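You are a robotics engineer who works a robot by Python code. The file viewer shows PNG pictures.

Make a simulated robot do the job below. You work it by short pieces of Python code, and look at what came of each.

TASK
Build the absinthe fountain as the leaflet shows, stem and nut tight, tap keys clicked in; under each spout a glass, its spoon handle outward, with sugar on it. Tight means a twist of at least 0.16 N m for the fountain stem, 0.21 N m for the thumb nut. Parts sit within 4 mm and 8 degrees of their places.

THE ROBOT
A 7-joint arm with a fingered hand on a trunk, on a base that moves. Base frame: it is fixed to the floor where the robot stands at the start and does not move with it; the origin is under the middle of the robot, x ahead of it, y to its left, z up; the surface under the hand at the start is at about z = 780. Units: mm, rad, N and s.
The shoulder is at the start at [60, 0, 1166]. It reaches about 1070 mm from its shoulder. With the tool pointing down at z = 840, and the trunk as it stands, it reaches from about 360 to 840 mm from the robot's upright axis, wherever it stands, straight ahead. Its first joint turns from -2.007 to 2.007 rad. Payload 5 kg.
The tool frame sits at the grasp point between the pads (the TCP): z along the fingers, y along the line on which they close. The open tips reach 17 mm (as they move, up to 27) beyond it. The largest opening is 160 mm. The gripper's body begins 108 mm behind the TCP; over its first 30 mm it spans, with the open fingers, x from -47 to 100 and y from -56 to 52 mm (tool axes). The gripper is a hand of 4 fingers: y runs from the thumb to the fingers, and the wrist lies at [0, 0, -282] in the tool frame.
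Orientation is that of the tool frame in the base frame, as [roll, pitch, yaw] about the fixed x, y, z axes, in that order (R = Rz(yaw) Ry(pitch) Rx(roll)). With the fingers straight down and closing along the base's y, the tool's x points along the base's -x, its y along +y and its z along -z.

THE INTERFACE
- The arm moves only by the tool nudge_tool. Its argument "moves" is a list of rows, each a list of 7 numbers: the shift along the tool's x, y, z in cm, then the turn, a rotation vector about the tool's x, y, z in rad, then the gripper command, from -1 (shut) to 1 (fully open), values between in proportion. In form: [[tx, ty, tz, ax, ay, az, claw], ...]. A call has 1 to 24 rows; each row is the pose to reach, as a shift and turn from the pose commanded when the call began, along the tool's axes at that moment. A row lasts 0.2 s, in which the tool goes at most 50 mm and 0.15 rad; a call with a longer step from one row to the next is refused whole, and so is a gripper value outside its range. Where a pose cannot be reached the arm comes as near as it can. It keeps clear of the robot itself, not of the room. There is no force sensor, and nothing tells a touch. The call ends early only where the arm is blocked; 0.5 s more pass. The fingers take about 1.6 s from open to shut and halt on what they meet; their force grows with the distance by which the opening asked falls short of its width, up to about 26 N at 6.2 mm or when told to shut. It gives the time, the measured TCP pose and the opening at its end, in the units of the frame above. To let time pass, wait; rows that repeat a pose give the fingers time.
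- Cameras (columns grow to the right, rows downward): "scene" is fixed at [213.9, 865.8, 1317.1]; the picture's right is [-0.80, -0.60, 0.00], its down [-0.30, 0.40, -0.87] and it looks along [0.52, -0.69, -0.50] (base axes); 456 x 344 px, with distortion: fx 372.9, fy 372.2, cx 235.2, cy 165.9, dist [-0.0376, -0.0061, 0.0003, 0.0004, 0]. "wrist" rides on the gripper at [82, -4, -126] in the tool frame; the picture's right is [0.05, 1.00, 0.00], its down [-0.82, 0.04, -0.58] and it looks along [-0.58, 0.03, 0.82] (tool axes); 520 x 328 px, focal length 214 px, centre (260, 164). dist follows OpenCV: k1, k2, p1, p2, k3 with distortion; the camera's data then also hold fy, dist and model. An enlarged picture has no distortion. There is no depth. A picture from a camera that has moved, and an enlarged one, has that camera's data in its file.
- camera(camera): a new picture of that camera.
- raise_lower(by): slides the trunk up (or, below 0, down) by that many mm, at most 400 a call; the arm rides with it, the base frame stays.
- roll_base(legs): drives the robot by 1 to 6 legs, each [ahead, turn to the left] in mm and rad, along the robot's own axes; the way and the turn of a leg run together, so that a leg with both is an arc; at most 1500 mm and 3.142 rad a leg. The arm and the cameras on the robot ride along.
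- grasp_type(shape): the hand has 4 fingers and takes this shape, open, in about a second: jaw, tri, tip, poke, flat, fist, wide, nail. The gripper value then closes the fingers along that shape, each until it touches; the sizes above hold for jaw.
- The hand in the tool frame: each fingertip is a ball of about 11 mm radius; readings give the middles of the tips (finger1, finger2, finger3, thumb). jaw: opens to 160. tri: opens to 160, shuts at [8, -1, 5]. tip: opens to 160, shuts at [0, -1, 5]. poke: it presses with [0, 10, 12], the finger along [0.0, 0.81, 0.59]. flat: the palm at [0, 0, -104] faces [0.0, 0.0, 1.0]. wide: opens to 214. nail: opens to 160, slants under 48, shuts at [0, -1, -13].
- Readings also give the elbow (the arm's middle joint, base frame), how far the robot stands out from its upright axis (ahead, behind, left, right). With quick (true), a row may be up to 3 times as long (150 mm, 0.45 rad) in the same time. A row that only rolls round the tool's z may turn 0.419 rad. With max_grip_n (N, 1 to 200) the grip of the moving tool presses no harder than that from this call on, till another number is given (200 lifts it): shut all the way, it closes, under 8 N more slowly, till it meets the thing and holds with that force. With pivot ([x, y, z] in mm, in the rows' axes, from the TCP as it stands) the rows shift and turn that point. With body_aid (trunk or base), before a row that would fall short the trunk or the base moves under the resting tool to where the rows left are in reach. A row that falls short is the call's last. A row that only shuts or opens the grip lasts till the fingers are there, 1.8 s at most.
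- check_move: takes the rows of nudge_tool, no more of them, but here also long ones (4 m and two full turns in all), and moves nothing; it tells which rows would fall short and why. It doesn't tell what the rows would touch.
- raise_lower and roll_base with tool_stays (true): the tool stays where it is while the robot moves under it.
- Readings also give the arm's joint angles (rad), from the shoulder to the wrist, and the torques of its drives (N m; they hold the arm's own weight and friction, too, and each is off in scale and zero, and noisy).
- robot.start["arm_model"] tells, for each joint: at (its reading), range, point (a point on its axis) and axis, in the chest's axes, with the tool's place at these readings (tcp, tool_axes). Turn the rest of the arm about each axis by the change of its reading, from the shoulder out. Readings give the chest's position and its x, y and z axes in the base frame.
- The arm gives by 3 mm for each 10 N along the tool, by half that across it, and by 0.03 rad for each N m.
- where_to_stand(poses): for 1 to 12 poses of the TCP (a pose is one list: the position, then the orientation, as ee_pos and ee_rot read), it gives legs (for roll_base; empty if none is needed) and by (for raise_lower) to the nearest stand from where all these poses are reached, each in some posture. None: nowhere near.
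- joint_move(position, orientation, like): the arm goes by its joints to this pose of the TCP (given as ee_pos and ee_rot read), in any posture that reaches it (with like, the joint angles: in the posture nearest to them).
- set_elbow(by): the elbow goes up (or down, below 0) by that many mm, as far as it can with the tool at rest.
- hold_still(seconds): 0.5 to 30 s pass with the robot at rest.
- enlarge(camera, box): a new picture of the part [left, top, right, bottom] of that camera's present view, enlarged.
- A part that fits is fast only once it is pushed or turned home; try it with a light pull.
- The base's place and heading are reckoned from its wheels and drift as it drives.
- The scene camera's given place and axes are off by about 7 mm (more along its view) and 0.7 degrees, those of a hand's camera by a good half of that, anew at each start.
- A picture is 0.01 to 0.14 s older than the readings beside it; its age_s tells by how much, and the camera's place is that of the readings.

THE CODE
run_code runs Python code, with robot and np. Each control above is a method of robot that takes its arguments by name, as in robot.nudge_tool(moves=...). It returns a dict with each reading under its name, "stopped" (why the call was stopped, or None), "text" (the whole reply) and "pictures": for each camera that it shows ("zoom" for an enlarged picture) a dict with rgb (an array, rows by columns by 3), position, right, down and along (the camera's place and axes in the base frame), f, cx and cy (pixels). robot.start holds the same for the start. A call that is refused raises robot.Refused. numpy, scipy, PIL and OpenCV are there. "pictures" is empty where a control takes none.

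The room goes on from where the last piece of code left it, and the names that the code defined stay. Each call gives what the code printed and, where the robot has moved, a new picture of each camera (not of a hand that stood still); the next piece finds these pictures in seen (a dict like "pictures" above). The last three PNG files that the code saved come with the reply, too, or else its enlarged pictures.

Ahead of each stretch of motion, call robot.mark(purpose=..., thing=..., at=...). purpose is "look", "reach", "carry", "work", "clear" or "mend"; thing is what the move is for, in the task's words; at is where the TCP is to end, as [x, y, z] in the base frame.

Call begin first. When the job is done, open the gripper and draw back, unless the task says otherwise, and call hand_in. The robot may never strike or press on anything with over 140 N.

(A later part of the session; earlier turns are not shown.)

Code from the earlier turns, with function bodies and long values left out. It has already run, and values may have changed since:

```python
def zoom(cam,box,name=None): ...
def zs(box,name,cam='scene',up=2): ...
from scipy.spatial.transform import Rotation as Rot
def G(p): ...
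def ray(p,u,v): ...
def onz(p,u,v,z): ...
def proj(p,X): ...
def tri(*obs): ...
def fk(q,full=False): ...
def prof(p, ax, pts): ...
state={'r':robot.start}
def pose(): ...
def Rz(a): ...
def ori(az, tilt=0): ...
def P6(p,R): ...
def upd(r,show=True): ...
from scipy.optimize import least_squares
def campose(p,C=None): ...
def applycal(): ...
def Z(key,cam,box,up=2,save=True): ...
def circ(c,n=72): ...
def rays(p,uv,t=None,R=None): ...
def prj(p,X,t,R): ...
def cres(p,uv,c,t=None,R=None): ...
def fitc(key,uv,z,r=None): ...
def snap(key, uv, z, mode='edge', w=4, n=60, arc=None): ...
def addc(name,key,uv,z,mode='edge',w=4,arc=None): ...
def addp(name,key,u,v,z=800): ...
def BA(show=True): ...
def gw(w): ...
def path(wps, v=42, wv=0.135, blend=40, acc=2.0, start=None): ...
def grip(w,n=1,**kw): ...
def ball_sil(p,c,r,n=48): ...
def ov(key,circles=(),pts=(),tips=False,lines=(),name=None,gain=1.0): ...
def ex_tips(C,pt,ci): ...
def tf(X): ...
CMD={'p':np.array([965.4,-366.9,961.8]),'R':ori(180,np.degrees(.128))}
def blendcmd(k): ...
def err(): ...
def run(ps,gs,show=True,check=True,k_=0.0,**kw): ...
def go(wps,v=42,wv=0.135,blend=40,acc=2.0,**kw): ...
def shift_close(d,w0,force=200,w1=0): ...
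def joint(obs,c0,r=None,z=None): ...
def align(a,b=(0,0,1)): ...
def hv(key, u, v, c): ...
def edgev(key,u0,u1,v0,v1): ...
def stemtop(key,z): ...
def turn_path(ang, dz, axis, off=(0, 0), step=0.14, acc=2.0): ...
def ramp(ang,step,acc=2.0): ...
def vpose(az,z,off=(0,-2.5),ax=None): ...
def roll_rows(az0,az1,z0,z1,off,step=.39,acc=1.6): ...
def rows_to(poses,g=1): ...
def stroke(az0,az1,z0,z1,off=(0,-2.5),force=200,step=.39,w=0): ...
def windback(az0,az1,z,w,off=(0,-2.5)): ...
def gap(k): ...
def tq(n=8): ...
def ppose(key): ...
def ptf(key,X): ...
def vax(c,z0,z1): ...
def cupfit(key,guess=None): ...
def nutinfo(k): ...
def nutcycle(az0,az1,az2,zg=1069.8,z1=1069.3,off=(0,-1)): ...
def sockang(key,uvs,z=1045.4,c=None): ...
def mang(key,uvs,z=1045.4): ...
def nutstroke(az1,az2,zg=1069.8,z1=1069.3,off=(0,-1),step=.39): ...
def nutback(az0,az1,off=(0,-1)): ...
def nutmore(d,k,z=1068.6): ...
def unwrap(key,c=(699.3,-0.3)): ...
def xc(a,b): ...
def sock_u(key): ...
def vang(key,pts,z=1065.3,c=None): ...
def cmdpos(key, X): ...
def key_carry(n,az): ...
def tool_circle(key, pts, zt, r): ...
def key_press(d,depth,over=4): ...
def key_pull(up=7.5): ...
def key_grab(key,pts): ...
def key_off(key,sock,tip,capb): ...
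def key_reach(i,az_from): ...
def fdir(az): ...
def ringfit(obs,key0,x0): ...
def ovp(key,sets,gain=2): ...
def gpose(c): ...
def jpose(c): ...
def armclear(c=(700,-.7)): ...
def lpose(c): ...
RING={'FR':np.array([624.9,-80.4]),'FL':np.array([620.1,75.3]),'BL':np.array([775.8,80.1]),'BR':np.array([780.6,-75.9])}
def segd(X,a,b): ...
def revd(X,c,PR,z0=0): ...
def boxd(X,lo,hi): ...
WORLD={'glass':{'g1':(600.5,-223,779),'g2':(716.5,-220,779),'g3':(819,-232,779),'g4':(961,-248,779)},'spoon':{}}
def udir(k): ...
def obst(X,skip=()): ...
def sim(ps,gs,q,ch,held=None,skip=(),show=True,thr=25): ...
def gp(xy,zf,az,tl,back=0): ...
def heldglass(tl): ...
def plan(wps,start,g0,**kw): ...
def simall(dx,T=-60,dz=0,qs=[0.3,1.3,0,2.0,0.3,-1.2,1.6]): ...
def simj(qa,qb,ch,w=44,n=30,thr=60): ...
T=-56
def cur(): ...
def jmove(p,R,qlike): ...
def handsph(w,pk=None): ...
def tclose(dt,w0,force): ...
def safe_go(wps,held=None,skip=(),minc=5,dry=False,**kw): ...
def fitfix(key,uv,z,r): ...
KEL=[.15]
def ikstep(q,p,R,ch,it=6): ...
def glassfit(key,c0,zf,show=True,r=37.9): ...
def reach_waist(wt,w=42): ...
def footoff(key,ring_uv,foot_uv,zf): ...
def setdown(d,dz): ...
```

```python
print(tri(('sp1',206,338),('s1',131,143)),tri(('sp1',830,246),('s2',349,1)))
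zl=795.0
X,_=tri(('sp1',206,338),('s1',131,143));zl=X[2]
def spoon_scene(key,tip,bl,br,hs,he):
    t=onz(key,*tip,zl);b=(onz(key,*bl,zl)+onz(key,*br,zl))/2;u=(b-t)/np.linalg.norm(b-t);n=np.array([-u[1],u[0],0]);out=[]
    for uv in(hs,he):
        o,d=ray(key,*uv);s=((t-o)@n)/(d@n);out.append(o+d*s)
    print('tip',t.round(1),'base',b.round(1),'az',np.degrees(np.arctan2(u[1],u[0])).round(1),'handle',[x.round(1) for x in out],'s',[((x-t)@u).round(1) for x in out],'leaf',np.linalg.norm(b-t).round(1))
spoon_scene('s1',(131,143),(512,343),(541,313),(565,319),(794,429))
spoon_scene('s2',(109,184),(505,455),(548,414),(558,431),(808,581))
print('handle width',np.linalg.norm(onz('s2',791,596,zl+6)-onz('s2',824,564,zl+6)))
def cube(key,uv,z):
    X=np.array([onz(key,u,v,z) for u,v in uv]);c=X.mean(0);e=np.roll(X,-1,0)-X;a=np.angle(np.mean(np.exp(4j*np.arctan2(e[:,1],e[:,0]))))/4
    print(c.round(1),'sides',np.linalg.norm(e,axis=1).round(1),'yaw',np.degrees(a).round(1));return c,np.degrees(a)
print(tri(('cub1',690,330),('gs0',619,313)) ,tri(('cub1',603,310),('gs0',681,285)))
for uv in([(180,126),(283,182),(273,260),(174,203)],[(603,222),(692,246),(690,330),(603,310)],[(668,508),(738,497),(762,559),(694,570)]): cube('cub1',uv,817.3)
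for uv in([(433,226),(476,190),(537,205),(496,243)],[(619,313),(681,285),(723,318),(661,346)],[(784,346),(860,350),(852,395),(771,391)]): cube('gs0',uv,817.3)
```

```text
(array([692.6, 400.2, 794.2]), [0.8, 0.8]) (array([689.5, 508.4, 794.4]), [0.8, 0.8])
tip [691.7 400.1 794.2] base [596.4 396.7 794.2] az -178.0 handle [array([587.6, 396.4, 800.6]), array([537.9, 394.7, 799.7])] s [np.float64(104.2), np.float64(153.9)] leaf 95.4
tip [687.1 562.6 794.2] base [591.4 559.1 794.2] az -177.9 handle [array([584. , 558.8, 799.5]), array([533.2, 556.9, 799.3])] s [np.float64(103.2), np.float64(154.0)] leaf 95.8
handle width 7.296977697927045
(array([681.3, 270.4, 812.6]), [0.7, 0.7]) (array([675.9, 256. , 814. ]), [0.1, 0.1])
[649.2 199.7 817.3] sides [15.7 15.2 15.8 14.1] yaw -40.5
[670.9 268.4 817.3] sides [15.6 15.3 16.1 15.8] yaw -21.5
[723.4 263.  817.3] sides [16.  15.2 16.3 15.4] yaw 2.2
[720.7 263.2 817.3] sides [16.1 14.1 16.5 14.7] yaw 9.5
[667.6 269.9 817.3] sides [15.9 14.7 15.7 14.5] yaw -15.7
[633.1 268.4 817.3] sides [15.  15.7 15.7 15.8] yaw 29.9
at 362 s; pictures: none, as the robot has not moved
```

```python
for n,a,b in(('thumb dip',(290,331),(518,160)),('thumb pip',(35,447),(570,22)),('f2 dip',(726,343),(366,260))):
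    X,e=tri(('l5',*a),('l5s',*b));print(n,ptf('l5',X).round(1),e)
X,_=tri(('l5',290,331),('l5s',518,160));p=G('l5s');sc=np.linalg.norm(X-p['position'])/p['f'];print('mm/px',sc,'knuckle r',sc*(212-112)/2)
for n,a,b in(('thumb dip w49',(176,327),(543,243)),):
    X,e=tri(('l3',*a),('l3s',*b));print(n,ptf('l3',X).round(1),e)
for k in RING:
    pass
print(fitc('s0',[(141,200),(311,200),(226,170),(226,233),(165,222),(287,222)],929.5),fitc('s0',[(440,274),(621,285),(530,243),(530,316),(465,302),(595,309)],929.5))
```

```text
thumb dip [ 12.4 -33.8 -16.4] [0.2, 0.2]
thumb pip [ 14.4 -56.8 -48.3] [0.3, 0.3]
f2 dip [ 10.5  35.2 -10.3] [0.1, 0.1]
mm/px 0.27174683099257324 knuckle r 13.587341549628661
thumb dip w49 [  9.1 -52.4 -12.9] [1.1, 1.1]
[775.237  79.147 929.5    38.606] [619.913  74.85  929.5    38.024]
at 362 s; pictures: none, as the robot has not moved
```

```python
def handsph(w,pk=None):
    s=np.clip((w-18)/142,0,1);S=[]
    for sg,o in((-1,13),(1,11)):
        yb=w/2+o;C=np.array([[0,sg*yb,5],[0,sg*(yb+15-13*s),-14-10*s],[0,sg*(58+27*s),-49],[0,sg*42,-108]]);rr=[12.5,16,20,17]
        for i in range(3):
            for t in np.linspace(0,1,4)[:-1]: S.append([*(C[i]+t*(C[i+1]-C[i])),rr[i] if t==0 else 13])
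    for x in(30,-30):
        for tip,kn,md in(([x,125,-14],[x,108,-40],[x,85,-68]),([x,95,5],[x,92,-25],[x,78,-62])):
            C=np.array([tip,kn,md,[x,42,-108]],float)
            for i in range(3):
                for t in np.linspace(0,1,3)[:-1]: S.append([*(C[i]+t*(C[i+1]-C[i])),12 if i==0 and t==0 else 16])
    S+=[[x,y,-135,30] for x in(-20,20) for y in(-27,25)]+[[0,0,-165,52],[0,0,-215,42],[0,0,-282,64],[85,-4,-128,22],[62,-4,-150,14],[-52,0,-165,16],[-52,0,-185,16]]
    return np.array(S,float)
ST=8;SG=111;SPIN=np.array([0,-1.5,4.7])
def sR(az): return ori(az,ST)@Rot.from_euler('x',-4,degrees=True).as_matrix()
def sp(p,az): R=sR(az);return np.array(p,float)-R@SPIN,R
def heldspoon():
    R=sR(0);return {'S':np.array([[*(R.T@np.array([s-SG,y,-6 if s<100 else 0])+SPIN),1.5] for s,y in((0,0),(25,15),(25,-15),(55,20),(55,-20),(90,10),(90,-10),(154,0))]),'w':6}
HS=heldspoon();CEN=np.array([700.3,-.2])
AZ={'BL':46.8,'FL':136.8,'FR':226.8,'BR':-43.2}
def rad(k,r,z): a=np.radians(AZ[k]);return np.array([CEN[0]+r*np.cos(a),CEN[1]+r*np.sin(a),z])
SPN=[np.array([687.1+1.53*i-SG,562.6-54.2*i-3.9,799.2]) for i in range(4)]
qn,chn=cur()
P1=gp(RING['FR']+[-95,-85],900,40,-50)
ps,gs=path([(*gp(RING['FR']+[-62,-62],812,45,T),None),(*P1,40)],start=(CMD['p'],CMD['R']));qa=sim(ps,gs,qn,chn);print(P1[0])
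ph,Rh=sp(SPN[0]+[-10,-10,110],182);qb,e=ikstep(np.array([-0.9,1,0,1.8,0,.5,-1.1]),ph,Rh,chn,60);print(qb.round(2),e)
ps=simj(qa,qb,chn,w=40,thr=120);print(ps[::3].round())
```

```text
rows 7 ikerr 0.0 limit margin [1.36 1.25 2.18 0.32 1.73 1.39 1.01] min|j6| 1.4 maxdq 0.11 
  qend [ 0.58  0.93 -0.39  2.24 -1.13 -1.4   1.99] elbow [ 423. -197. 1526.] 
  near {'FR/hand': (10, 0)}
[ 527.93  -169.011  970.514]
[-1.06  1.11 -0.16  1.34 -0.05  0.66 -0.88] 2.903868469746085e-10
dev 299.0 zmin 910.0 {'fountain': (-90, np.float64(0.52)), 'wall': (80, np.float64(0.55)), 'table': (99, np.float64(0.38)), 'plate': (79, np.float64(0.38)), 'tray': (69, np.float64(0.79)), 'rack': (81, np.float64(0.9)), 'leaflet': (14, np.float64(0.62)), 'tapFR': (-16, np.float64(0.34)), 'tapFL': (7, np.float64(0.48)), 'tapBL': (-55, np.float64(0.55)), 'tapBR': (-37, np.float64(0.45)), 'BL': (-29, np.float64(0.59)), 'FL': (78, np.float64(0.48)), 'BR': (-17, np.float64(0.38)), 'FR': (-2, np.float64(0.28))}
[[ 528. -169.  971.]
 [ 602. -173.  940.]
 [ 678. -156.  923.]
 [ 747. -115.  915.]
 [ 801.  -50.  914.]
 [ 833.   36.  914.]
 [ 838.  139.  914.]
 [ 810.  253.  913.]
 [ 748.  371.  911.]
 [ 650.  483.  911.]]
at 362 s; pictures: none, as the robot has not moved
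```

```python
for P1 in(gp(RING['FR']+[-115,-85],900,40,-45),gp(RING['FR']+[-135,-80],890,40,-35)):
    ps,gs=path([(*gp(RING['FR']+[-62,-62],812,45,T),None),(*P1,40)],start=(CMD['p'],CMD['R']));qa=sim(ps,gs,qn,chn);print(P1[0])
    for pe,az in(([400,290,1000],150),([420,240,980],130),([350,330,1000],160),([380,350,980],182)):
        qb,e=ikstep(np.array([-0.9,.5,0,2.3,0,.4,-0.5]),np.array(pe,float),ori(az,0),chn,60);print(pe,az,qb.round(2),round(e,1),end=' ')
        ps=simj(qa,qb,chn,w=40,thr=70)
```

```text
rows 7 ikerr 0.0 limit margin [1.37 1.21 2.12 0.26 1.71 1.39 1.04] min|j6| 1.33 maxdq 0.12 
  qend [ 0.53  0.89 -0.44  2.3  -1.15 -1.33  1.96] elbow [ 425. -178. 1540.] 
  near {'FR/hand': (11, 0)}
[ 508.156 -168.822  970.836]
[400, 290, 1000] 150 [-0.93  0.51 -0.07  2.32  0.02  0.36 -0.37] 0.0 dev 182.0 zmin 960.0 {'fountain': (-48, np.float64(0.52)), 'tapFR': (-19, np.float64(0.45)), 'tapFL': (-15, np.float64(0.52)), 'tapBL': (-16, np.float64(0.59)), 'tapBR': (-20, np.float64(0.45)), 'BL': (64, np.float64(0.59)), 'FL': (9, np.float64(0.55)), 'BR': (55, np.float64(0.38)), 'FR': (1, np.float64(0.34))}
[420, 240, 980] 130 [-0.83  0.54 -0.1   2.38  0.17  0.27 -0.25] 0.0 dev 161.0 zmin 959.0 {'fountain': (-45, np.float64(0.59)), 'tapFR': (-19, np.float64(0.52)), 'tapFL': (-21, np.float64(0.59)), 'tapBL': (-20, np.float64(0.62)), 'tapBR': (-20, np.float64(0.55)), 'BL': (60, np.float64(0.62)), 'FL': (4, np.float64(0.62)), 'BR': (55, np.float64(0.45)), 'FR': (-2, np.float64(0.41))}
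[350, 330, 1000] 160 [-1.08  0.51 -0.05  2.31 -0.02  0.37 -0.34] 0.0 dev 203.0 zmin 960.0 {'fountain': (-43, np.float64(0.38)), 'tapFR': (-17, np.float64(0.38)), 'tapFL': (-19, np.float64(0.45)), 'tapBL': (-22, np.float64(0.45)), 'tapBR': (-17, np.float64(0.41)), 'BL': (61, np.float64(0.52)), 'FL': (4, np.float64(0.48)), 'BR': (50, np.float64(0.34)), 'FR': (0, np.float64(0.28))}
[380, 350, 980] 182 [-0.97  0.61  0.03  2.21 -0.15  0.38 -0.65] 0.0 dev 202.0 zmin 950.0 {'fountain': (-44, np.float64(0.38)), 'tapFR': (-21, np.float64(0.31)), 'tapFL': (-14, np.float64(0.45)), 'tapBL': (-19, np.float64(0.48)), 'tapBR': (-15, np.float64(0.38)), 'BL': (46, np.float64(0.48)), 'FL': (-11, np.float64(0.48)), 'BR': (40, np.float64(0.34)), 'FR': (-11, np.float64(0.31))}
rows 7 ikerr 0.0 limit margin [1.39 1.15 2.05 0.19 1.7  1.4  1.06] min|j6| 1.15 maxdq 0.13 
  qend [ 0.38  0.84 -0.52  2.38 -1.17 -1.15  1.94] elbow [ 435. -135. 1558.] 
  near {'FR/hand': (11, 0)}
[ 488.667 -163.393  961.396]
[400, 290, 1000] 150 [-0.93  0.51 -0.07  2.32  0.02  0.36 -0.37] 0.0 dev 169.0 zmin 956.0 {'fountain': (-45, np.float64(0.52)), 'tapFR': (-23, np.float64(0.41)), 'tapFL': (-20, np.float64(0.55)), 'tapBL': (-14, np.float64(0.55)), 'tapBR': (-18, np.float64(0.48)), 'BL': (65, np.float64(0.52)), 'FL': (12, np.float64(0.55)), 'BR': (60, np.float64(0.41)), 'FR': (2, np.float64(0.31))}
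[420, 240, 980] 130 [-0.83  0.54 -0.1   2.38  0.17  0.27 -0.25] 0.0 dev 148.0 zmin 955.0 {'fountain': (-37, np.float64(0.48)), 'tapFR': (-28, np.float64(0.45)), 'tapFL': (-25, np.float64(0.62)), 'tapBL': (-7, np.float64(0.52)), 'tapBR': (-7, np.float64(0.48)), 'BL': (65, np.float64(0.59)), 'FL': (17, np.float64(0.62)), 'BR': (62, np.float64(0.48)), 'FR': (1, np.float64(0.38))}
[350, 330, 1000] 160 [-1.08  0.51 -0.05  2.31 -0.02  0.37 -0.34] 0.0 dev 189.0 zmin 956.0 {'fountain': (-43, np.float64(0.38)), 'tapFR': (-24, np.float64(0.34)), 'tapFL': (-17, np.float64(0.45)), 'tapBL': (-19, np.float64(0.48)), 'tapBR': (-11, np.float64(0.41)), 'BL': (62, np.float64(0.52)), 'FL': (5, np.float64(0.48)), 'BR': (57, np.float64(0.34)), 'FR': (6, np.float64(0.28))}
[380, 350, 980] 182 [-0.97  0.61  0.03  2.21 -0.15  0.38 -0.65] 0.0 dev 188.0 zmin 948.0 {'fountain': (-39, np.float64(0.45)), 'tapFR': (-23, np.float64(0.38)), 'tapFL': (-24, np.float64(0.45)), 'tapBL': (-11, np.float64(0.45)), 'tapBR': (-13, np.float64(0.41)), 'BL': (42, np.float64(0.52)), 'FL': (-8, np.float64(0.52)), 'BR': (44, np.float64(0.34)), 'FR': (-1, np.float64(0.31))}
at 362 s; pictures: none, as the robot has not moved
```

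```python
def hp(p,az,tl): return np.array(p,float),ori(az,tl)
wps=[(*gp(RING['FR']+[-75,-75],812,45,T),None),(*hp([425,-130,880],62,-56),45),(*hp([410,120,885],78,-52),30),(*hp([450,400,930],100,-38),24)]
for kel in(0.01,.15):
    KEL[0]=kel;ps,gs=path(wps,start=(CMD['p'],CMD['R']),v=45,blend=60);qa=sim(ps,gs,qn,chn,thr=45)
    ph,Rh=sp(SPN[0]+[-10,-5,100],182);qb,e=ikstep(np.array([-0.9,1,0,1.8,0,.5,-1.1]),ph,Rh,chn,60);print(qb.round(2),e)
    pj=simj(qa,qb,chn,w=24,thr=120);print(pj[::4].round())
KEL[0]=0.01
print(robot.check_move(moves=rows_to(ps[:24],gs[:24]))['text'])
```

```text
rows 19 ikerr 0.0 limit margin [1.31 1.22 2.15 0.12 1.6  1.28 1.06] min|j6| 0.55 maxdq 0.13 
  qend [-0.41  0.9   0.21  2.17 -1.11 -0.55  1.76] elbow [ 451.  136. 1535.] 
  near {'FR/hand': (11, 0), 'FL/hand': (36, 10), 'plate/hand': (40, 0), 'tapFR/hand': (40, 0)}
[-1.06  1.13 -0.16  1.31 -0.04  0.66 -0.88] 3.0439929275216426e-10
dev 118.0 zmin 881.0 {'table': (76, np.float64(0.48)), 'tray': (56, np.float64(0.38)), 'rack': (47, np.float64(0.48))}
[[450. 400. 930.]
 [513. 407. 904.]
 [564. 413. 888.]
 [600. 422. 882.]
 [619. 438. 881.]
 [622. 462. 885.]
 [607. 497. 891.]
 [576. 542. 901.]]
rows 19 ikerr 0.0 limit margin [1.03 1.2  2.37 0.12 1.22 1.48 1.08] min|j6| 0.67 maxdq 0.2 
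  qend [-0.55  0.89  0.06  2.17 -1.07 -0.68  1.86] elbow [ 429.  171. 1539.] 
  near {'FR/hand': (11, 0), 'FL/hand': (36, 10), 'plate/hand': (40, 0), 'tapFR/hand': (40, 0)}
[-0.98  1.13 -0.03  1.31 -0.25  0.66 -0.75] 6.48590869526605e-10
dev 97.0 zmin 893.0 {'table': (87, np.float64(0.52)), 'tray': (76, np.float64(0.31)), 'rack': (58, np.float64(0.52))}
[[450. 400. 930.]
 [512. 417. 910.]
 [562. 432. 899.]
 [598. 447. 894.]
 [617. 465. 893.]
 [619. 486. 894.]
 [605. 513. 897.]
 [575. 546. 902.]]
every row is in reach
fingertips at the last pose, as now bent (base frame): [[569.0, 436.0, 960.0], [487.0, 410.0, 925.0], [578.0, 390.0, 923.0], [409.0, 395.0, 927.0]]
at 362 s; pictures: scene, wrist
```

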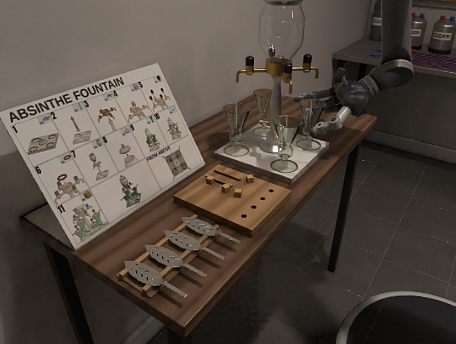

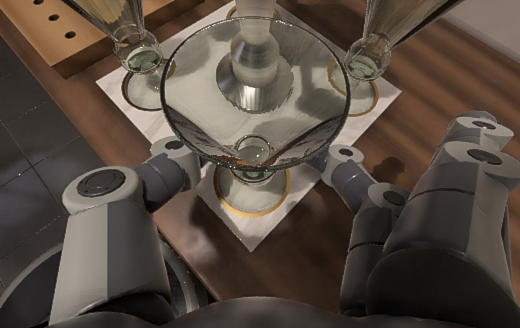

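```python
ph,Rh=sp(SPN[0]+[-10,-3,90],182)
robot.mark(purpose='reach',thing='spoon',at=sp(SPN[0],182)[0].tolist())
wps[-1]=(*hp([450,400,955],100,-38),24)
safe_go(wps,v=45,blend=60)
qn,chn=cur();qb,e=ikstep(np.array([-0.95,1.1,0,1.4,-0.2,.6,-0.8]),ph,Rh,chn,60);print(qb.round(2),e)
pj=simj(qn,qb,chn,w=24,thr=120)
```

```text
rows 19 ikerr 0.0 limit margin [1.31 1.15 2.15 0.11 1.6  1.28 1.06] min|j6| 0.54 maxdq 0.13 
  qend [-0.4   0.83  0.22  2.2  -1.17 -0.54  1.84] elbow [ 437.  130. 1557.] 
  near {'FR/hand': (11, 0)}
t 366.3 stop None pos [448.9 398.2 954.9] rot [3.14, -0.659, 1.746] w 24.7 
 q [-0.517, 0.819, 0.101, 2.197, -1.14, -0.634, 1.901] tq [-0.06, -21.83, 1.29, -3.35, 0.07, -1.16, -0.03] 
 tips [[30.1, 124.9, -14.3], [-0.3, 22.9, 6.5], [-30.5, 122.1, -12.4], [0.4, -25.1, 3.8]] elbow [419.1, 155.4, 1563.7] chest [93.8, -0.5, 1326.2] base [91.9, -4.9, 0.0] out [498.0, 302.0, 453.0, 345.0]
 err [-1.1 -1.8 -0.1] [-4. -2. -0.]
[-0.99  1.15 -0.04  1.29 -0.23  0.65 -0.76] 7.770904762803804e-11
dev 99.0 zmin 894.0 {'table': (94, np.float64(0.69)), 'tray': (90, np.float64(0.41)), 'rack': (65, np.float64(0.69))}
at 366 s; pictures: scene, wrist
```

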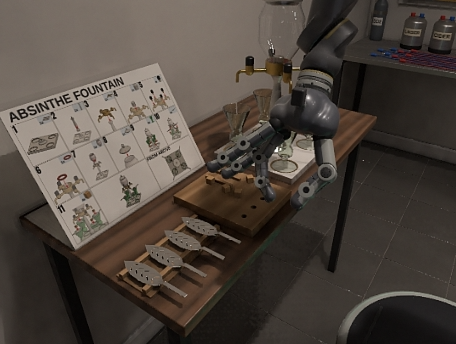

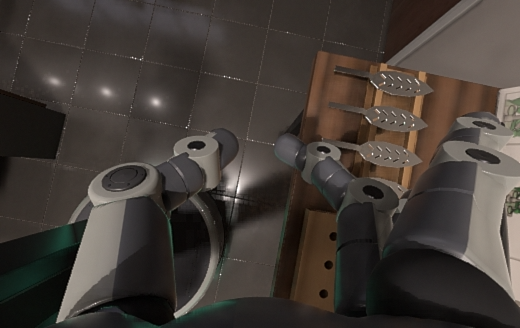

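```python
jmove(ph,Rh,qb)
Z('s3','wrist',[170,10,350,200]);ov('s3',gain=1.4,pts=[SPN[0]+[0,0,.8],SPN[1]+[0,0,.8]])
```

```text
t 371.0 stop None pos [565.4 556.6 894.3] rot [3.072, 0.144, -3.105] w 24.7 
 q [-0.981, 1.15, -0.03, 1.288, -0.255, 0.654, -0.737] tq [-0.24, -30.55, -0.17, -9.67, -0.08, -0.39, 0.15] 
 tips [[30.1, 124.9, -14.3], [-0.3, 22.9, 6.5], [-29.8, 123.3, -13.2], [0.4, -25.1, 3.8]] elbow [360.2, 307.2, 1444.5] chest [94.1, -0.7, 1324.2] base [91.9, -4.9, 0.0] out [508.0, 302.0, 696.0, 345.0]
 err [ 0.  -0.2  0.4] [-0. -4.  2.]
at 371 s; pictures: scene, wrist, s3.png
```

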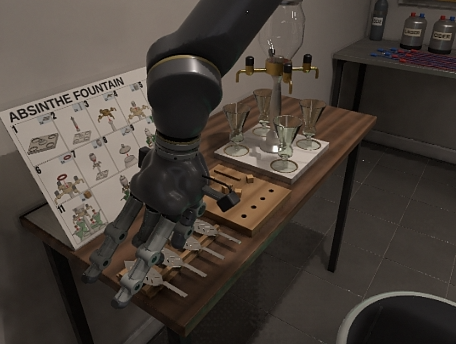

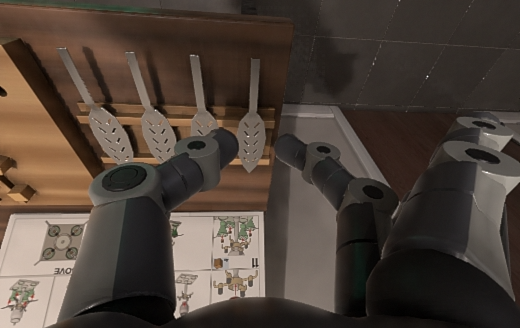

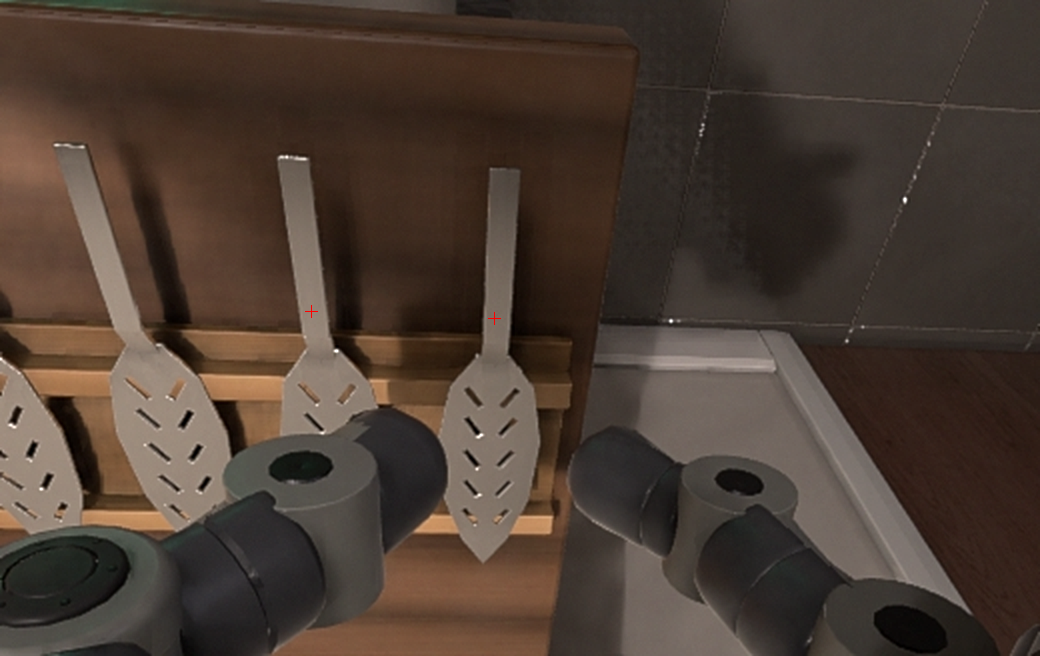

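```python
Z('s4','wrist',[225,45,285,180]);ov('s4',gain=1.5)
print(tri(('s3',505,169),('s2',807,579)),tri(('s3',483,561),('s2',109,184)),tri(('s3',70,145),('s1',613,610)))
for e,b in(((505,169),(495,356)),((294,157),(321,351)),((70,145),(143,346))):
    E=onz('s3',*e,800);B=onz('s3',*b,794.4);u=(E-B)[:2];print(E.round(1),B.round(1),np.degrees(np.arctan2(u[1],u[0])).round(1))
print(onz('s3',483,561,794.4),np.linalg.norm(onz('s3',489,172,800)-onz('s3',520,173,800)))
```

```text
(array([532.7, 558.1, 801.4]), [0.4, 0.4]) (array([687.2, 562.6, 794.3]), [0.2, 0.2]) (array([536.1, 449.5, 800.7]), [0.4, 0.4])
[533.5 558.4 800. ] [592.2 560.3 794.4] -178.1
[535.  504.1 800. ] [593.9 505.2 794.4] -179.0
[536.6 449.5 800. ] [595.7 451.1 794.4] -178.4
[687.331 562.552 794.4  ] 8.20603068556175
at 371 s; pictures: s4.png
```

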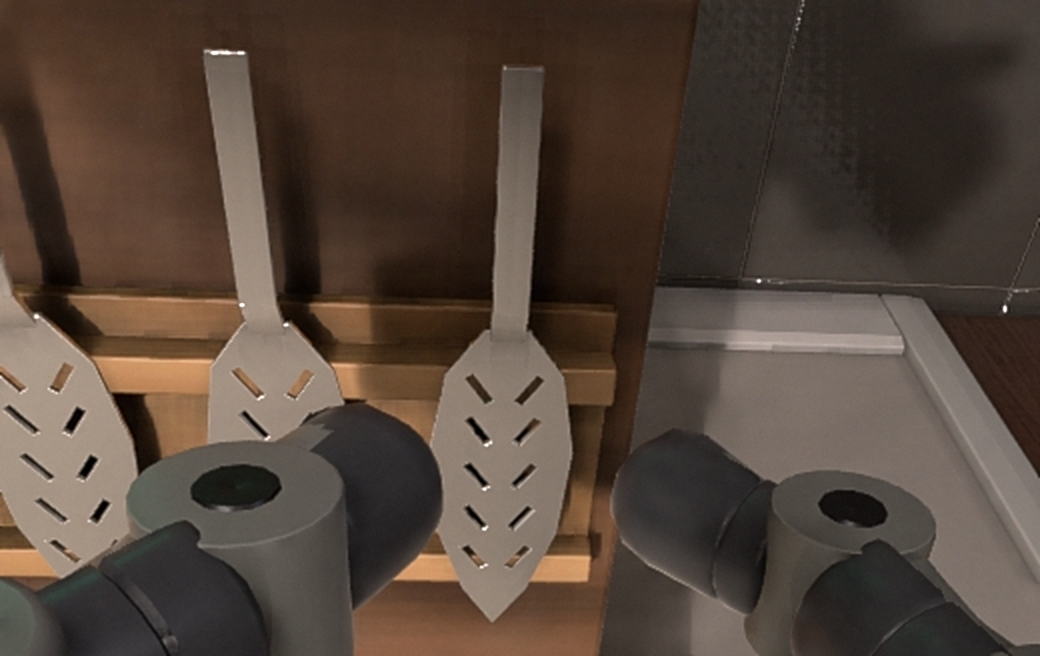

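```python
tipA=np.array([687.3,562.6]);azA=181.6
def uaz(az): return np.array([np.cos(np.radians(az)),np.sin(np.radians(az))])
pA=cmdpos('s3',[*(tipA+SG*uaz(azA)),799.7]);print(pA)
go([(*sp(pA+[-1,0,30],azA),21),(*sp(pA,azA),20)],v=28,blend=10)
Z('s5','wrist',[190,70,330,230]);ov('s5',tips=True,gain=1.5);Z('s5s','scene',[125,250,205,310]);ov('s5s',gain=2)
```

```text
[576.828 558.794 799.835]
t 372.6 stop None pos [576.4 560.  804.6] rot [3.074, 0.143, -3.107] w 20.2 
 q [-0.965, 1.361, -0.023, 1.108, -0.257, 0.618, -0.723] tq [0.3, -31.62, 0.28, -9.69, 0.02, -0.35, 0.18] 
 tips [[30.5, 125.2, -14.6], [-0.2, 20.1, 6.2], [-31.0, 125.3, -15.5], [-0.7, -23.4, 3.6]] elbow [373.9, 315.3, 1364.8] chest [93.9, -0.5, 1324.2] base [91.9, -4.9, 0.0] out [518.0, 302.0, 700.0, 345.0]
 err [0.3 0.1 0. ] [-2. -3.  6.]
at 373 s; pictures: scene, wrist, s5.png, s5s.png
```

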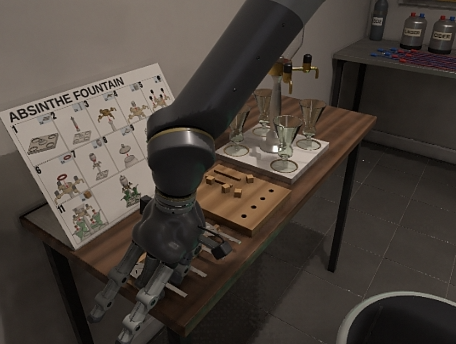

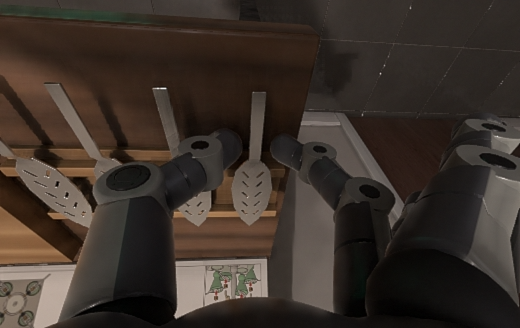

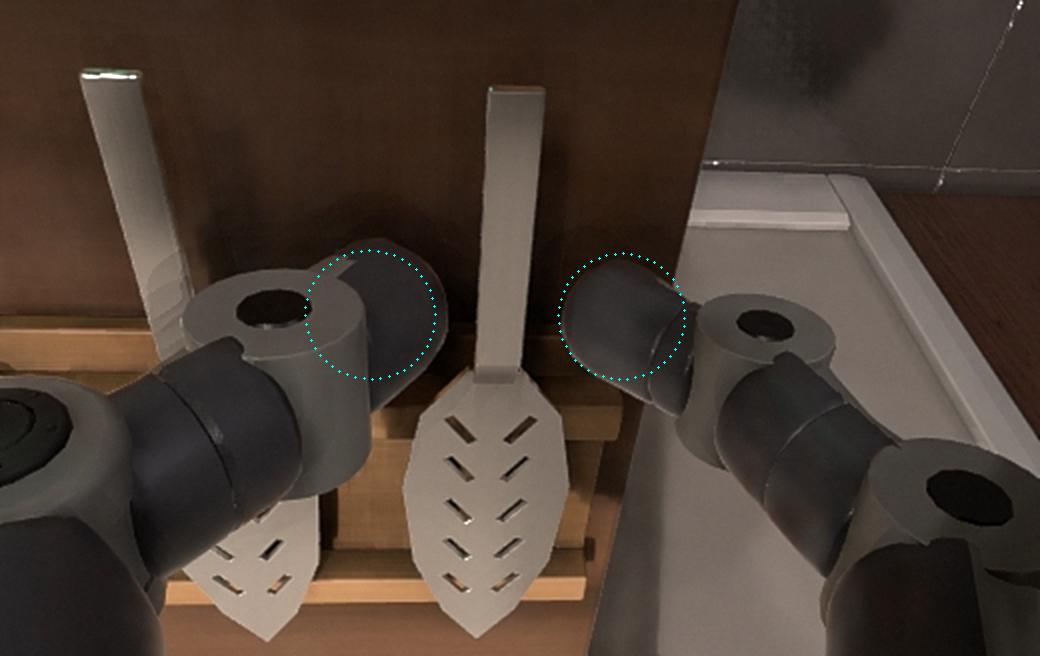

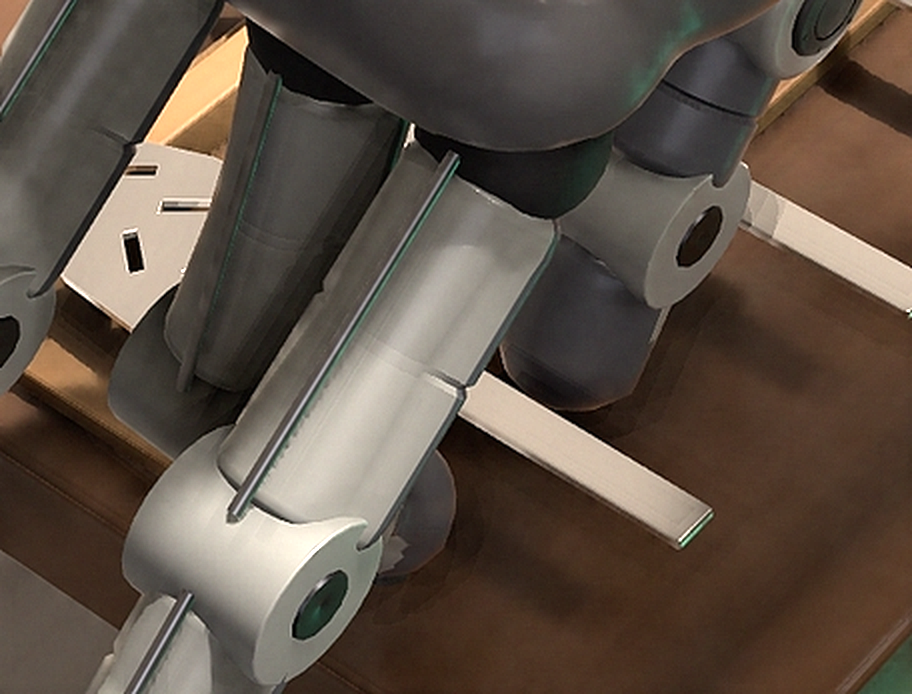

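```python
X,e=tri(('s5',517,88),('s5s',695,524));print('end',X,e,ptf('s5',X))
Tp=onz('s5',477,638,794.4);E=onz('s5',517,88,800.5);u=(E-Tp)[:2];L=np.linalg.norm(u);u/=L;print(Tp,E,L)
pin=np.array([*(Tp[:2]+SG*u),799.7]);print('pinch in tool',ptf('s5',pin))
n=np.array([-u[1],u[0]])
F={'tip':(477,638,794.4),'el':(488,88,800.5),'er':(545,89,800.5),'l1':(459,429,794.4),'r1':(521,429,794.4),'l2':(458,468,794.4),'r2':(516,468,794.4),'l3':(458,510,794.4),'r3':(512,510,794.4),'l4':(457,548,794.4),'r4':(508,549,794.4),'l5':(456,582,794.4),'r5':(504,582,794.4),'wl':(403,488,794.4),'wr':(569,488,794.4)}
SM={}
for k,(a,b,z) in F.items():
    X=onz('s5',a,b,z)-Tp;SM[k]=np.array([X[:2]@u,X[:2]@n,X[2]])
print({k:v.round(1).tolist() for k,v in SM.items()})
```

```text
end [534.1 557.6 800.8] [1.4, 1.4] [43.09  -0.982 -1.37 ]
[693.09  562.767 794.4  ] [535.715 558.014 800.5  ] 157.4473203574332
pinch in tool [-4.343 -1.349  6.531]
{'tip': [0.0, 0.0, 0.0], 'el': [157.3, 4.1, 6.1], 'er': [157.5, -4.0, 6.1], 'l1': [81.5, 6.5, 0.0], 'r1': [81.6, -6.2, 0.0], 'l2': [69.4, 6.5, 0.0], 'r2': [69.4, -6.0, 0.0], 'l3': [55.0, 6.2, 0.0], 'r3': [55.0, -6.0, 0.0], 'l4': [40.7, 6.1, 0.0], 'r4': [40.1, -6.0, 0.0], 'l5': [26.6, 6.1, 0.0], 'r5': [26.3, -5.8, 0.0], 'wl': [62.8, 18.3, 0.0], 'wr': [62.7, -18.2, 0.0]}
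at 373 s; pictures: none, as the robot has not moved
```

```python
pp,RR=ppose('s5');print(pp,pose()[0],CMD['p'])
o,d=ray('s5',274,308);Xk=o+d*(((pp+RR@[12.4,0,0]-o)@RR[:,0])/(d@RR[:,0]));print('knuckle tool',ptf('s5',Xk),'proj in scene',proj('s5s',Xk),'seen (700,235)')
print('dz px',proj('s5s',Xk+[0,0,-1])-proj('s5s',Xk),'dx',proj('s5s',Xk+[1,0,0])-proj('s5s',Xk),'dy',proj('s5s',Xk+[0,1,0])-proj('s5s',Xk))
# known rack points seen from here
W3={'tipA':(onz('s3',483,561,794.4),(477,638)),'endA':(onz('s3',505,169,800.5),(516.5,88)),'endB':(onz('s3',294,157,800.5),(111,71)),'baseA':(onz('s3',495,356,794.4),(497,371))}
def res(x): return np.concatenate([proj('s5',X+x[:3])-np.array(uv) for X,uv in W3.values()])
s=least_squares(res,np.zeros(3));print('world shift in this picture',s.x,s.fun.round(1))
print('pinch in tool',ptf('s5',np.array([*(tipA+SG*uaz(azA)),799.7])+s.x))
```

```text
[576.877 560.142 805.625] [576.4 560.  804.6] [576.128 559.944 804.582]
knuckle tool [ 12.4   -34.374 -15.332] proj in scene [685.466 219.108] seen (700,235)
dz px [0.404 4.622] dx [-4.72  -2.832] dy [-4.389  3.836]
world shift in this picture [ 1.408 -0.398  2.154] [-1.1 -1.3  1.4  0.4 -0.5 -0.2 -0.5  0.7]
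pinch in tool [-0.295 -1.326  3.771]
at 373 s; pictures: none, as the robot has not moved
```

```python
sh=s.x.copy()
Tp=onz('s5',477,638,794.4+sh[2]);E=onz('s5',516.5,88,800.5+sh[2]);u=(E-Tp)[:2];L=np.linalg.norm(u);u/=L;n=np.array([-u[1],u[0]])
for k,(a,b,z) in F.items():
    X=onz('s5',a,b,z+sh[2])-Tp;SM[k]=np.array([X[:2]@u,X[:2]@n,X[2]])
for i in range(1,6):
    a,b=SM[f'l{i}'],SM[f'r{i}'];m=(a[0]+b[0])/2;w=(a[1]-b[1])/2;SM[f'l{i}']=np.array([m,w,0]);SM[f'r{i}']=np.array([m,-w,0])
SM['bl']=np.array([95.5,6.5,0]);SM['br']=np.array([95.5,-6.5,0])
print({k:v.round(1).tolist() for k,v in SM.items()})
p=CMD['p']+[0,0.1,0.9];run([(p,CMD['R'])]*3,[gw(14),gw(12),-1],max_grip_n=14)
Z('s6','wrist',[190,70,330,230]);ov('s6',tips=True,gain=1.5)
```

```text
{'tip': [0.0, 0.0, 0.0], 'el': [154.6, 3.9, 6.1], 'er': [154.8, -4.0, 6.1], 'l1': [80.1, 6.3, 0.0], 'r1': [80.1, -6.3, 0.0], 'l2': [68.2, 6.1, 0.0], 'r2': [68.2, -6.1, 0.0], 'l3': [54.0, 6.0, 0.0], 'r3': [54.0, -6.0, 0.0], 'l4': [39.7, 6.0, 0.0], 'r4': [39.7, -6.0, 0.0], 'l5': [26.0, 5.9, 0.0], 'r5': [26.0, -5.9, 0.0], 'wl': [61.7, 18.0, 0.0], 'wr': [61.6, -17.9, 0.0], 'bl': [95.5, 6.5, 0.0], 'br': [95.5, -6.5, 0.0]}
t 374.4 stop None pos [576.4 559.9 805.8] rot [3.072, 0.144, -3.109] w 4.6 
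 q [-0.965, 1.36, -0.023, 1.11, -0.255, 0.618, -0.723] tq [0.21, -32.27, -0.89, -9.94, -0.01, -0.36, 0.1] 
 tips [[29.7, 114.3, -7.2], [-0.3, 5.8, 3.1], [-29.9, 110.8, -3.3], [0.1, -11.5, 2.2]] elbow [375.8, 318.9, 1366.7] chest [93.9, -0.6, 1324.2] base [91.9, -4.9, 0.0] out [520.0, 302.0, 688.0, 345.0]
 err [ 0.3 -0.1  0.3] [-0. -4.  5.]
at 374 s; pictures: scene, wrist, s6.png
```

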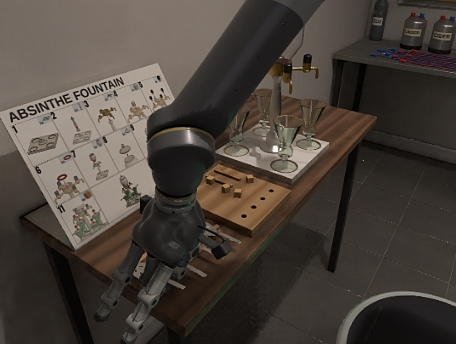

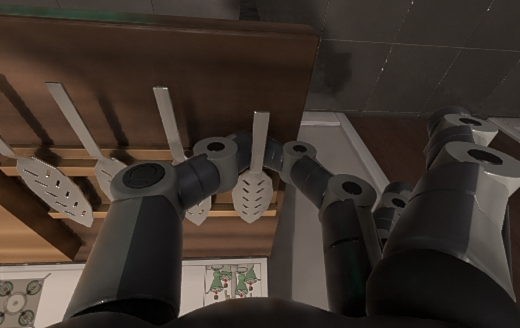

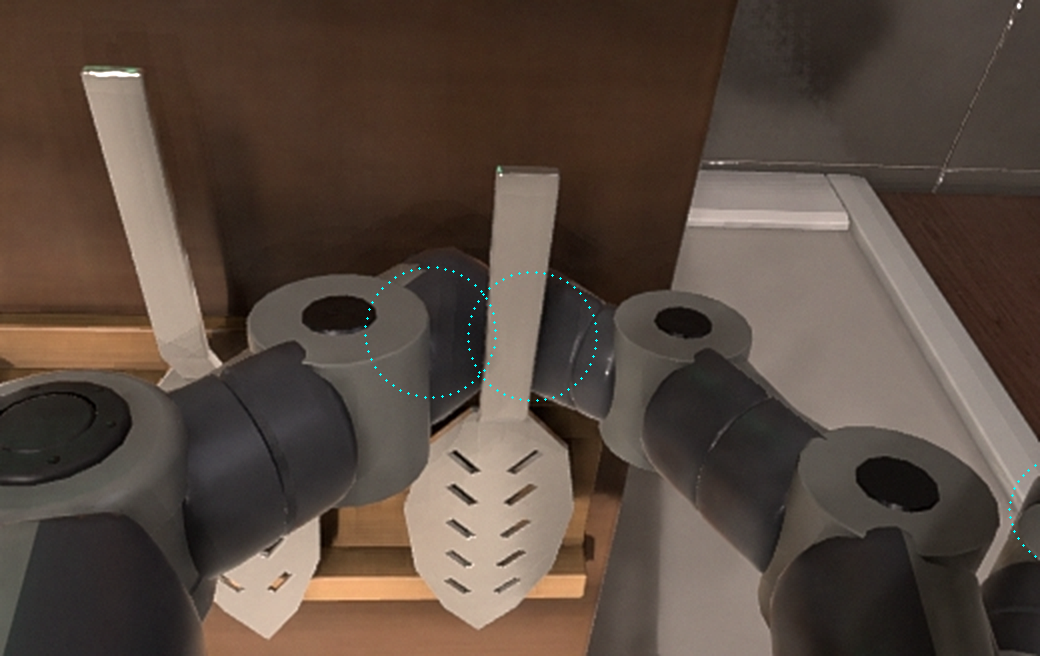

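```python
robot.mark(purpose='mend',thing='spoon',at=[574,560,850])
R=CMD['R'];p=CMD['p'].copy()
run([(p,R)]*3,[gw(6),gw(12),gw(24)],max_grip_n=200)
Z('s7','wrist',[190,70,330,230]);ov('s7',tips=True,gain=1.5)
for nme,uv,z in(('bar near top edge',(600,386),792.8),('bar far top edge',(600,407),792.8),('board front',(600,327),784),('bar end',(620,407),792.8)): print(nme,onz('s5',*uv,z+sh[2])-sh)
for uv,z in(((86,352),792.8),((47,326),792.8),((352,521),792.8),((308,494),792.8),((404,597),784),((404,617),779),((352,564),784)): print(uv,onz('s2',*uv,z).round(1))
```

```text
t 375.8 stop None pos [576.4 560.  805.8] rot [3.072, 0.144, -3.109] w 22.5 
 q [-0.965, 1.36, -0.023, 1.11, -0.255, 0.618, -0.723] tq [0.03, -31.61, -0.46, -9.58, -0.02, -0.3, 0.15] 
 tips [[30.4, 125.1, -14.3], [0.3, 21.4, 5.6], [-29.5, 125.3, -15.2], [0.1, -24.1, 4.2]] elbow [375.8, 318.9, 1366.7] chest [93.9, -0.6, 1324.2] base [91.9, -4.9, 0.0] out [518.0, 302.0, 700.0, 345.0]
 err [ 0.3 -0.   0.3] [-0. -4.  5.]
bar near top edge [596.597 581.194 792.8  ]
bar far top edge [602.406 582.146 792.8  ]
board front [588.85  581.046 784.   ]
bar end [602.245 586.225 792.8  ]
(86, 352) [661.7 588.3 792.8]
(47, 326) [671.2 588.4 792.8]
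(352, 521) [601.5 586.2 792.8]
(308, 494) [610.9 586.7 792.8]
(404, 597) [590.6 586.9 784. ]
(404, 617) [591.4 586.9 779. ]
(352, 564) [601.8 587.3 784. ]
at 376 s; pictures: scene, wrist, s7.png
```

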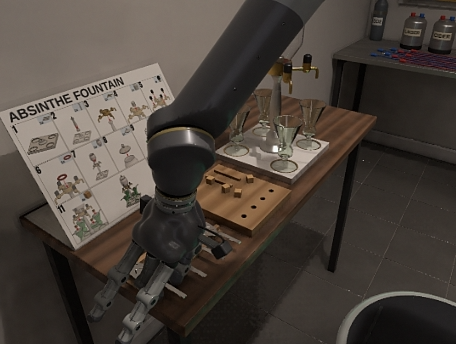

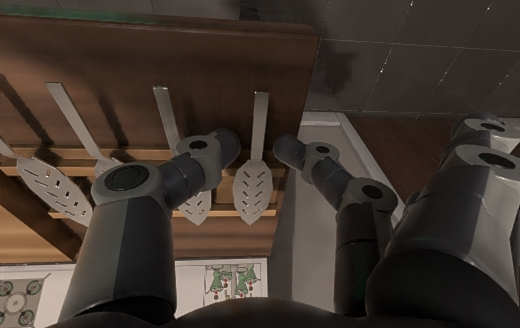

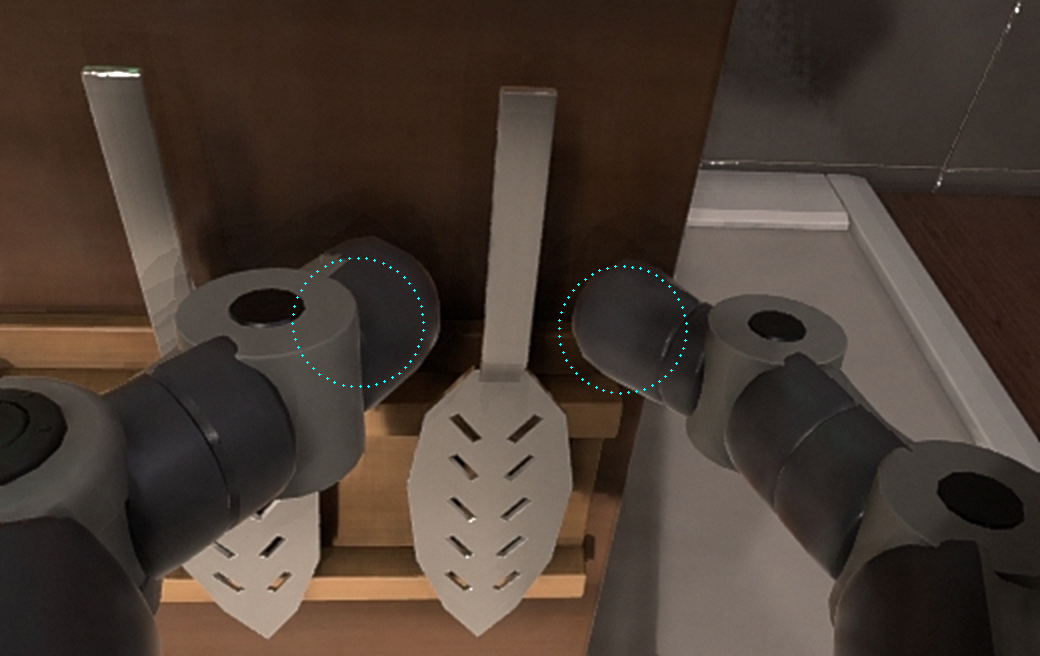

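```python
X,e=tri(('g7',192,345),('g7s',522,417));print('thumb knuckle, nail shape',ptf('g7',X),e)
W3b={'endB':(onz('s3',294,157,800.5),(112,69)),'tipB':(onz('s5',268,641,794.4+sh[2])-sh,(269,638))}
sh7=least_squares(lambda x:np.concatenate([proj('s7',X+x[:3])-np.array(uv) for X,uv in W3b.values()]),np.zeros(3)).x
Tp=onz('s7',477,636,794.4+sh7[2])-sh7;E=onz('s7',528,90,800.5+sh7[2])-sh7;u=(E-Tp)[:2];print(sh7,Tp,E,np.linalg.norm(u));azA=np.degrees(np.arctan2(u[1],u[0]))%360;tipA=Tp[:2]
SG=116;NP=np.array([0,-2.5,-4.0])
def npz(p,az,roll=0,tilt=0): R=ori(az,tilt)@Rot.from_euler('x',-roll,degrees=True).as_matrix();return np.array(p,float)-R@NP,R
pA=cmdpos('s7',np.array([*(tipA+SG*uaz(azA)),799.7])+sh7);print(azA,pA)
go([(*npz(pA+[0,0,45],azA),50)],v=25)
r=upd(robot.grasp_type(shape='nail'));state['g']=1.0
```

```text
thumb knuckle, nail shape [ 11.738 -40.35  -17.087] [0.6, 0.6]
[0.14  0.867 0.271] [688.647 562.931 794.4  ] [533.85 559.97 800.5 ] 154.8257519108063
181.09574748526535 [573.468 560.174 800.633]
t 376.8 stop None pos [573.4 562.7 841.3] rot [3.14, -0.003, -3.123] w 48.2 
 q [-0.915, 1.375, 0.031, 0.944, -0.293, 0.96, -0.897] tq [-0.51, -32.51, 0.41, -10.77, 0.02, -0.01, 0.28] 
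 tips [[30.4, 125.1, -14.3], [0.4, 35.2, 6.7], [-29.5, 125.3, -15.2], [0.1, -36.9, 4.9]] elbow [388.0, 306.4, 1364.3] chest [94.0, -0.7, 1324.2] base [91.9, -4.9, 0.0] out [547.0, 302.0, 703.0, 345.0]
 err [-0.   0.  -0.3] [ 2.  3. -1.]
t 377.7 stop None pos [573.2 562.9 841.3] rot [3.14, -0.003, -3.123] w 159.2 
 q [-0.915, 1.375, 0.031, 0.944, -0.293, 0.96, -0.897] tq [-0.09, -32.74, -0.45, -10.3, 0.16, -0.1, 0.18] 
 tips [[30.4, 125.1, -14.3], [-0.2, 89.4, 7.3], [-29.5, 125.3, -15.2], [0.8, -89.3, 4.6]] elbow [388.0, 306.4, 1364.3] chest [93.9, -0.6, 1324.2] base [91.9, -4.9, 0.0] out [546.0, 302.0, 703.0, 345.0]
at 378 s; pictures: scene, wrist
```

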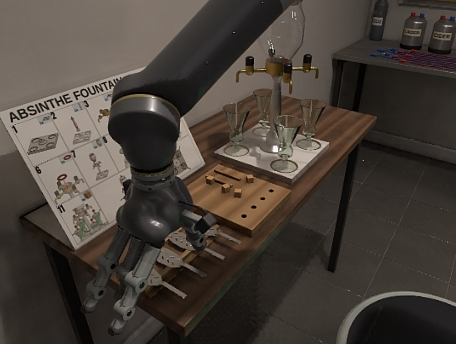

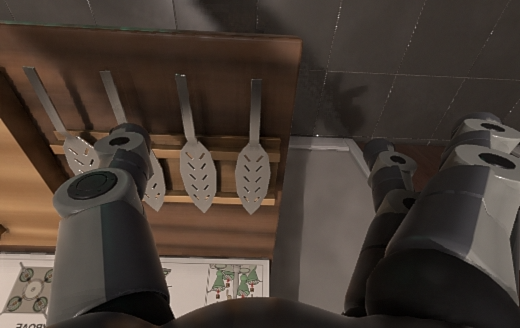

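```python
robot.mark(purpose='reach',thing='spoon',at=npz(pA,azA)[0].tolist())
p0=CMD['p'].copy();R=CMD['R']
run([(p0+[0,0,-z],R) for z in(1,2,4,6,8,10,13,16,19,22,24,25)],[gw(w) for w in(140,120,100,80,60,40,25,11,11,11,11,11)])
Z('s8','wrist',[190,55,330,235]);ov('s8',tips=True,gain=1.5)
```

```text
t 380.6 stop None pos [572.9 563.  816.8] rot [3.141, -0.003, -3.123] w 16.8 
 q [-0.913, 1.431, 0.033, 0.894, -0.293, 0.953, -0.895] tq [-0.86, -33.88, 0.07, -10.34, 0.28, -0.19, 0.15] 
 tips [[30.4, 125.1, -14.3], [-0.5, 16.8, -12.0], [-29.5, 125.3, -15.2], [-0.9, -22.8, -14.3]] elbow [390.7, 306.4, 1342.7] chest [93.8, -0.6, 1324.2] base [91.9, -4.9, 0.0] out [547.0, 302.0, 703.0, 345.0]
 err [-0.5  0.3  0.2] [ 1.  3. -1.]
at 381 s; pictures: scene, wrist, s8.png
```

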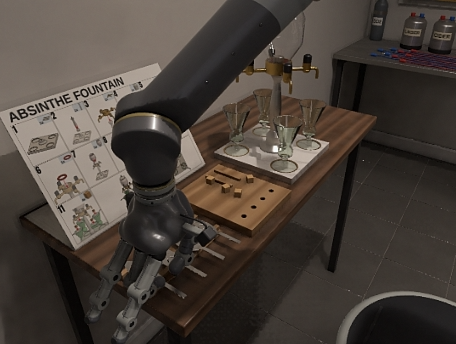

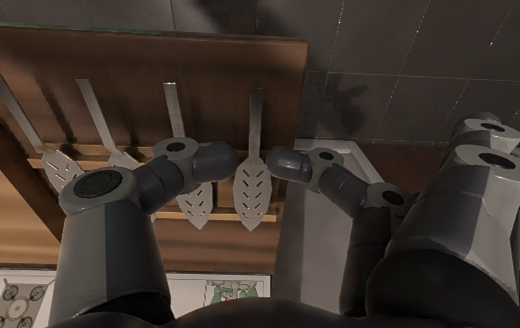

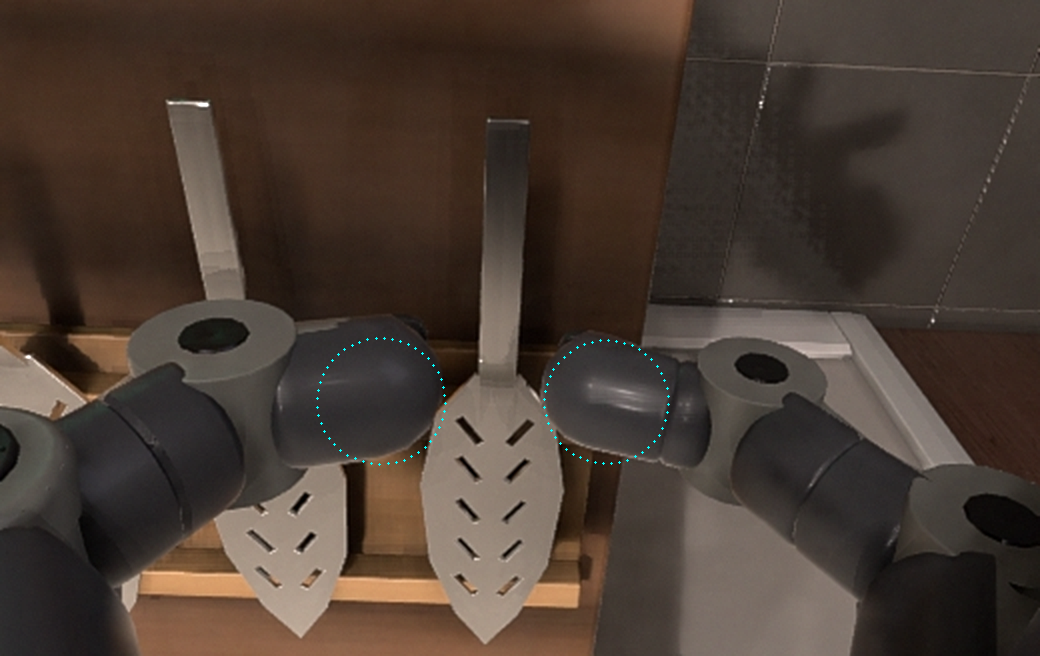

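```python
def sframe(x): return np.array(x[:3]),Rot.from_euler('zyx',[0,0,0]).as_matrix()@Rot.from_euler('ZYX',[x[3],x[4],x[5]]).as_matrix()
def spts(x,names): t,R=sframe(x);return np.array([t+R@SM[k] for k in names])
SOUT=np.array([(0,0),(13,8.5),(38,16),(61.7,18),(83,14.5),(95.5,6.5),(95.5,4)]);
def sout(x):
    t,R=sframe(x);a=np.r_[np.c_[SOUT,np.zeros(len(SOUT))],[[103,4,6.1],[154.7,4,6.1]]];a=np.r_[a,(a*[1,-1,1])[::-1]];D=np.concatenate([np.linspace(p,q,max(2,int(np.linalg.norm(q-p)/3))) for p,q in zip(a,a[1:])]);return D@R.T+t
def spoonfit(obs,x0,flat=True,fixz=False,show=True):
    x0=np.array(x0,float);idx=[0,1,3]+([] if fixz else [2])+([] if flat else [4,5])
    def full(v): x=x0.copy();x[idx]=v;return x
    def res(v): x=full(v);return np.concatenate([(proj(k,spts(x,list(f)))-np.array(list(f.values()))).ravel() for k,f in obs.items()])
    s=least_squares(res,x0[idx],loss='soft_l1',x_scale=[1 if i<3 else .01 for i in idx]);x=full(s.x)
    if show: print('tip',x[:3].round(1),'az,pitch,roll',np.degrees(x[3:]).round(1),'rms',s.fun.std().round(1),'max',np.abs(s.fun).max().round(1))
    return x
def spt(x,s,z=5.3): t,R=sframe(x);return t+R@[s,0,z]
xA=spoonfit({'s8':dict(tip=(486,644),el=(487,120),er=(529,121),l1=(469,431),r1=(519,431),l2=(469,468),r2=(516,468),l3=(468,510),r3=(513,510),l4=(467,549),r4=(511,549),l5=(466,584),r5=(507,584))},[*tipA,794.4,np.radians(azA),0,0])
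print('pinch in tool',ptf('s8',spt(xA,SG)));ovp('s8',[sout(xA)],1.5)
```

```text
tip [687.9 562.4 794.1] az,pitch,roll [181.2   0.    0. ] rms 0.9 max 1.6
pinch in tool [-0.203 -2.231 17.064]
at 381 s; pictures: s8.png
```

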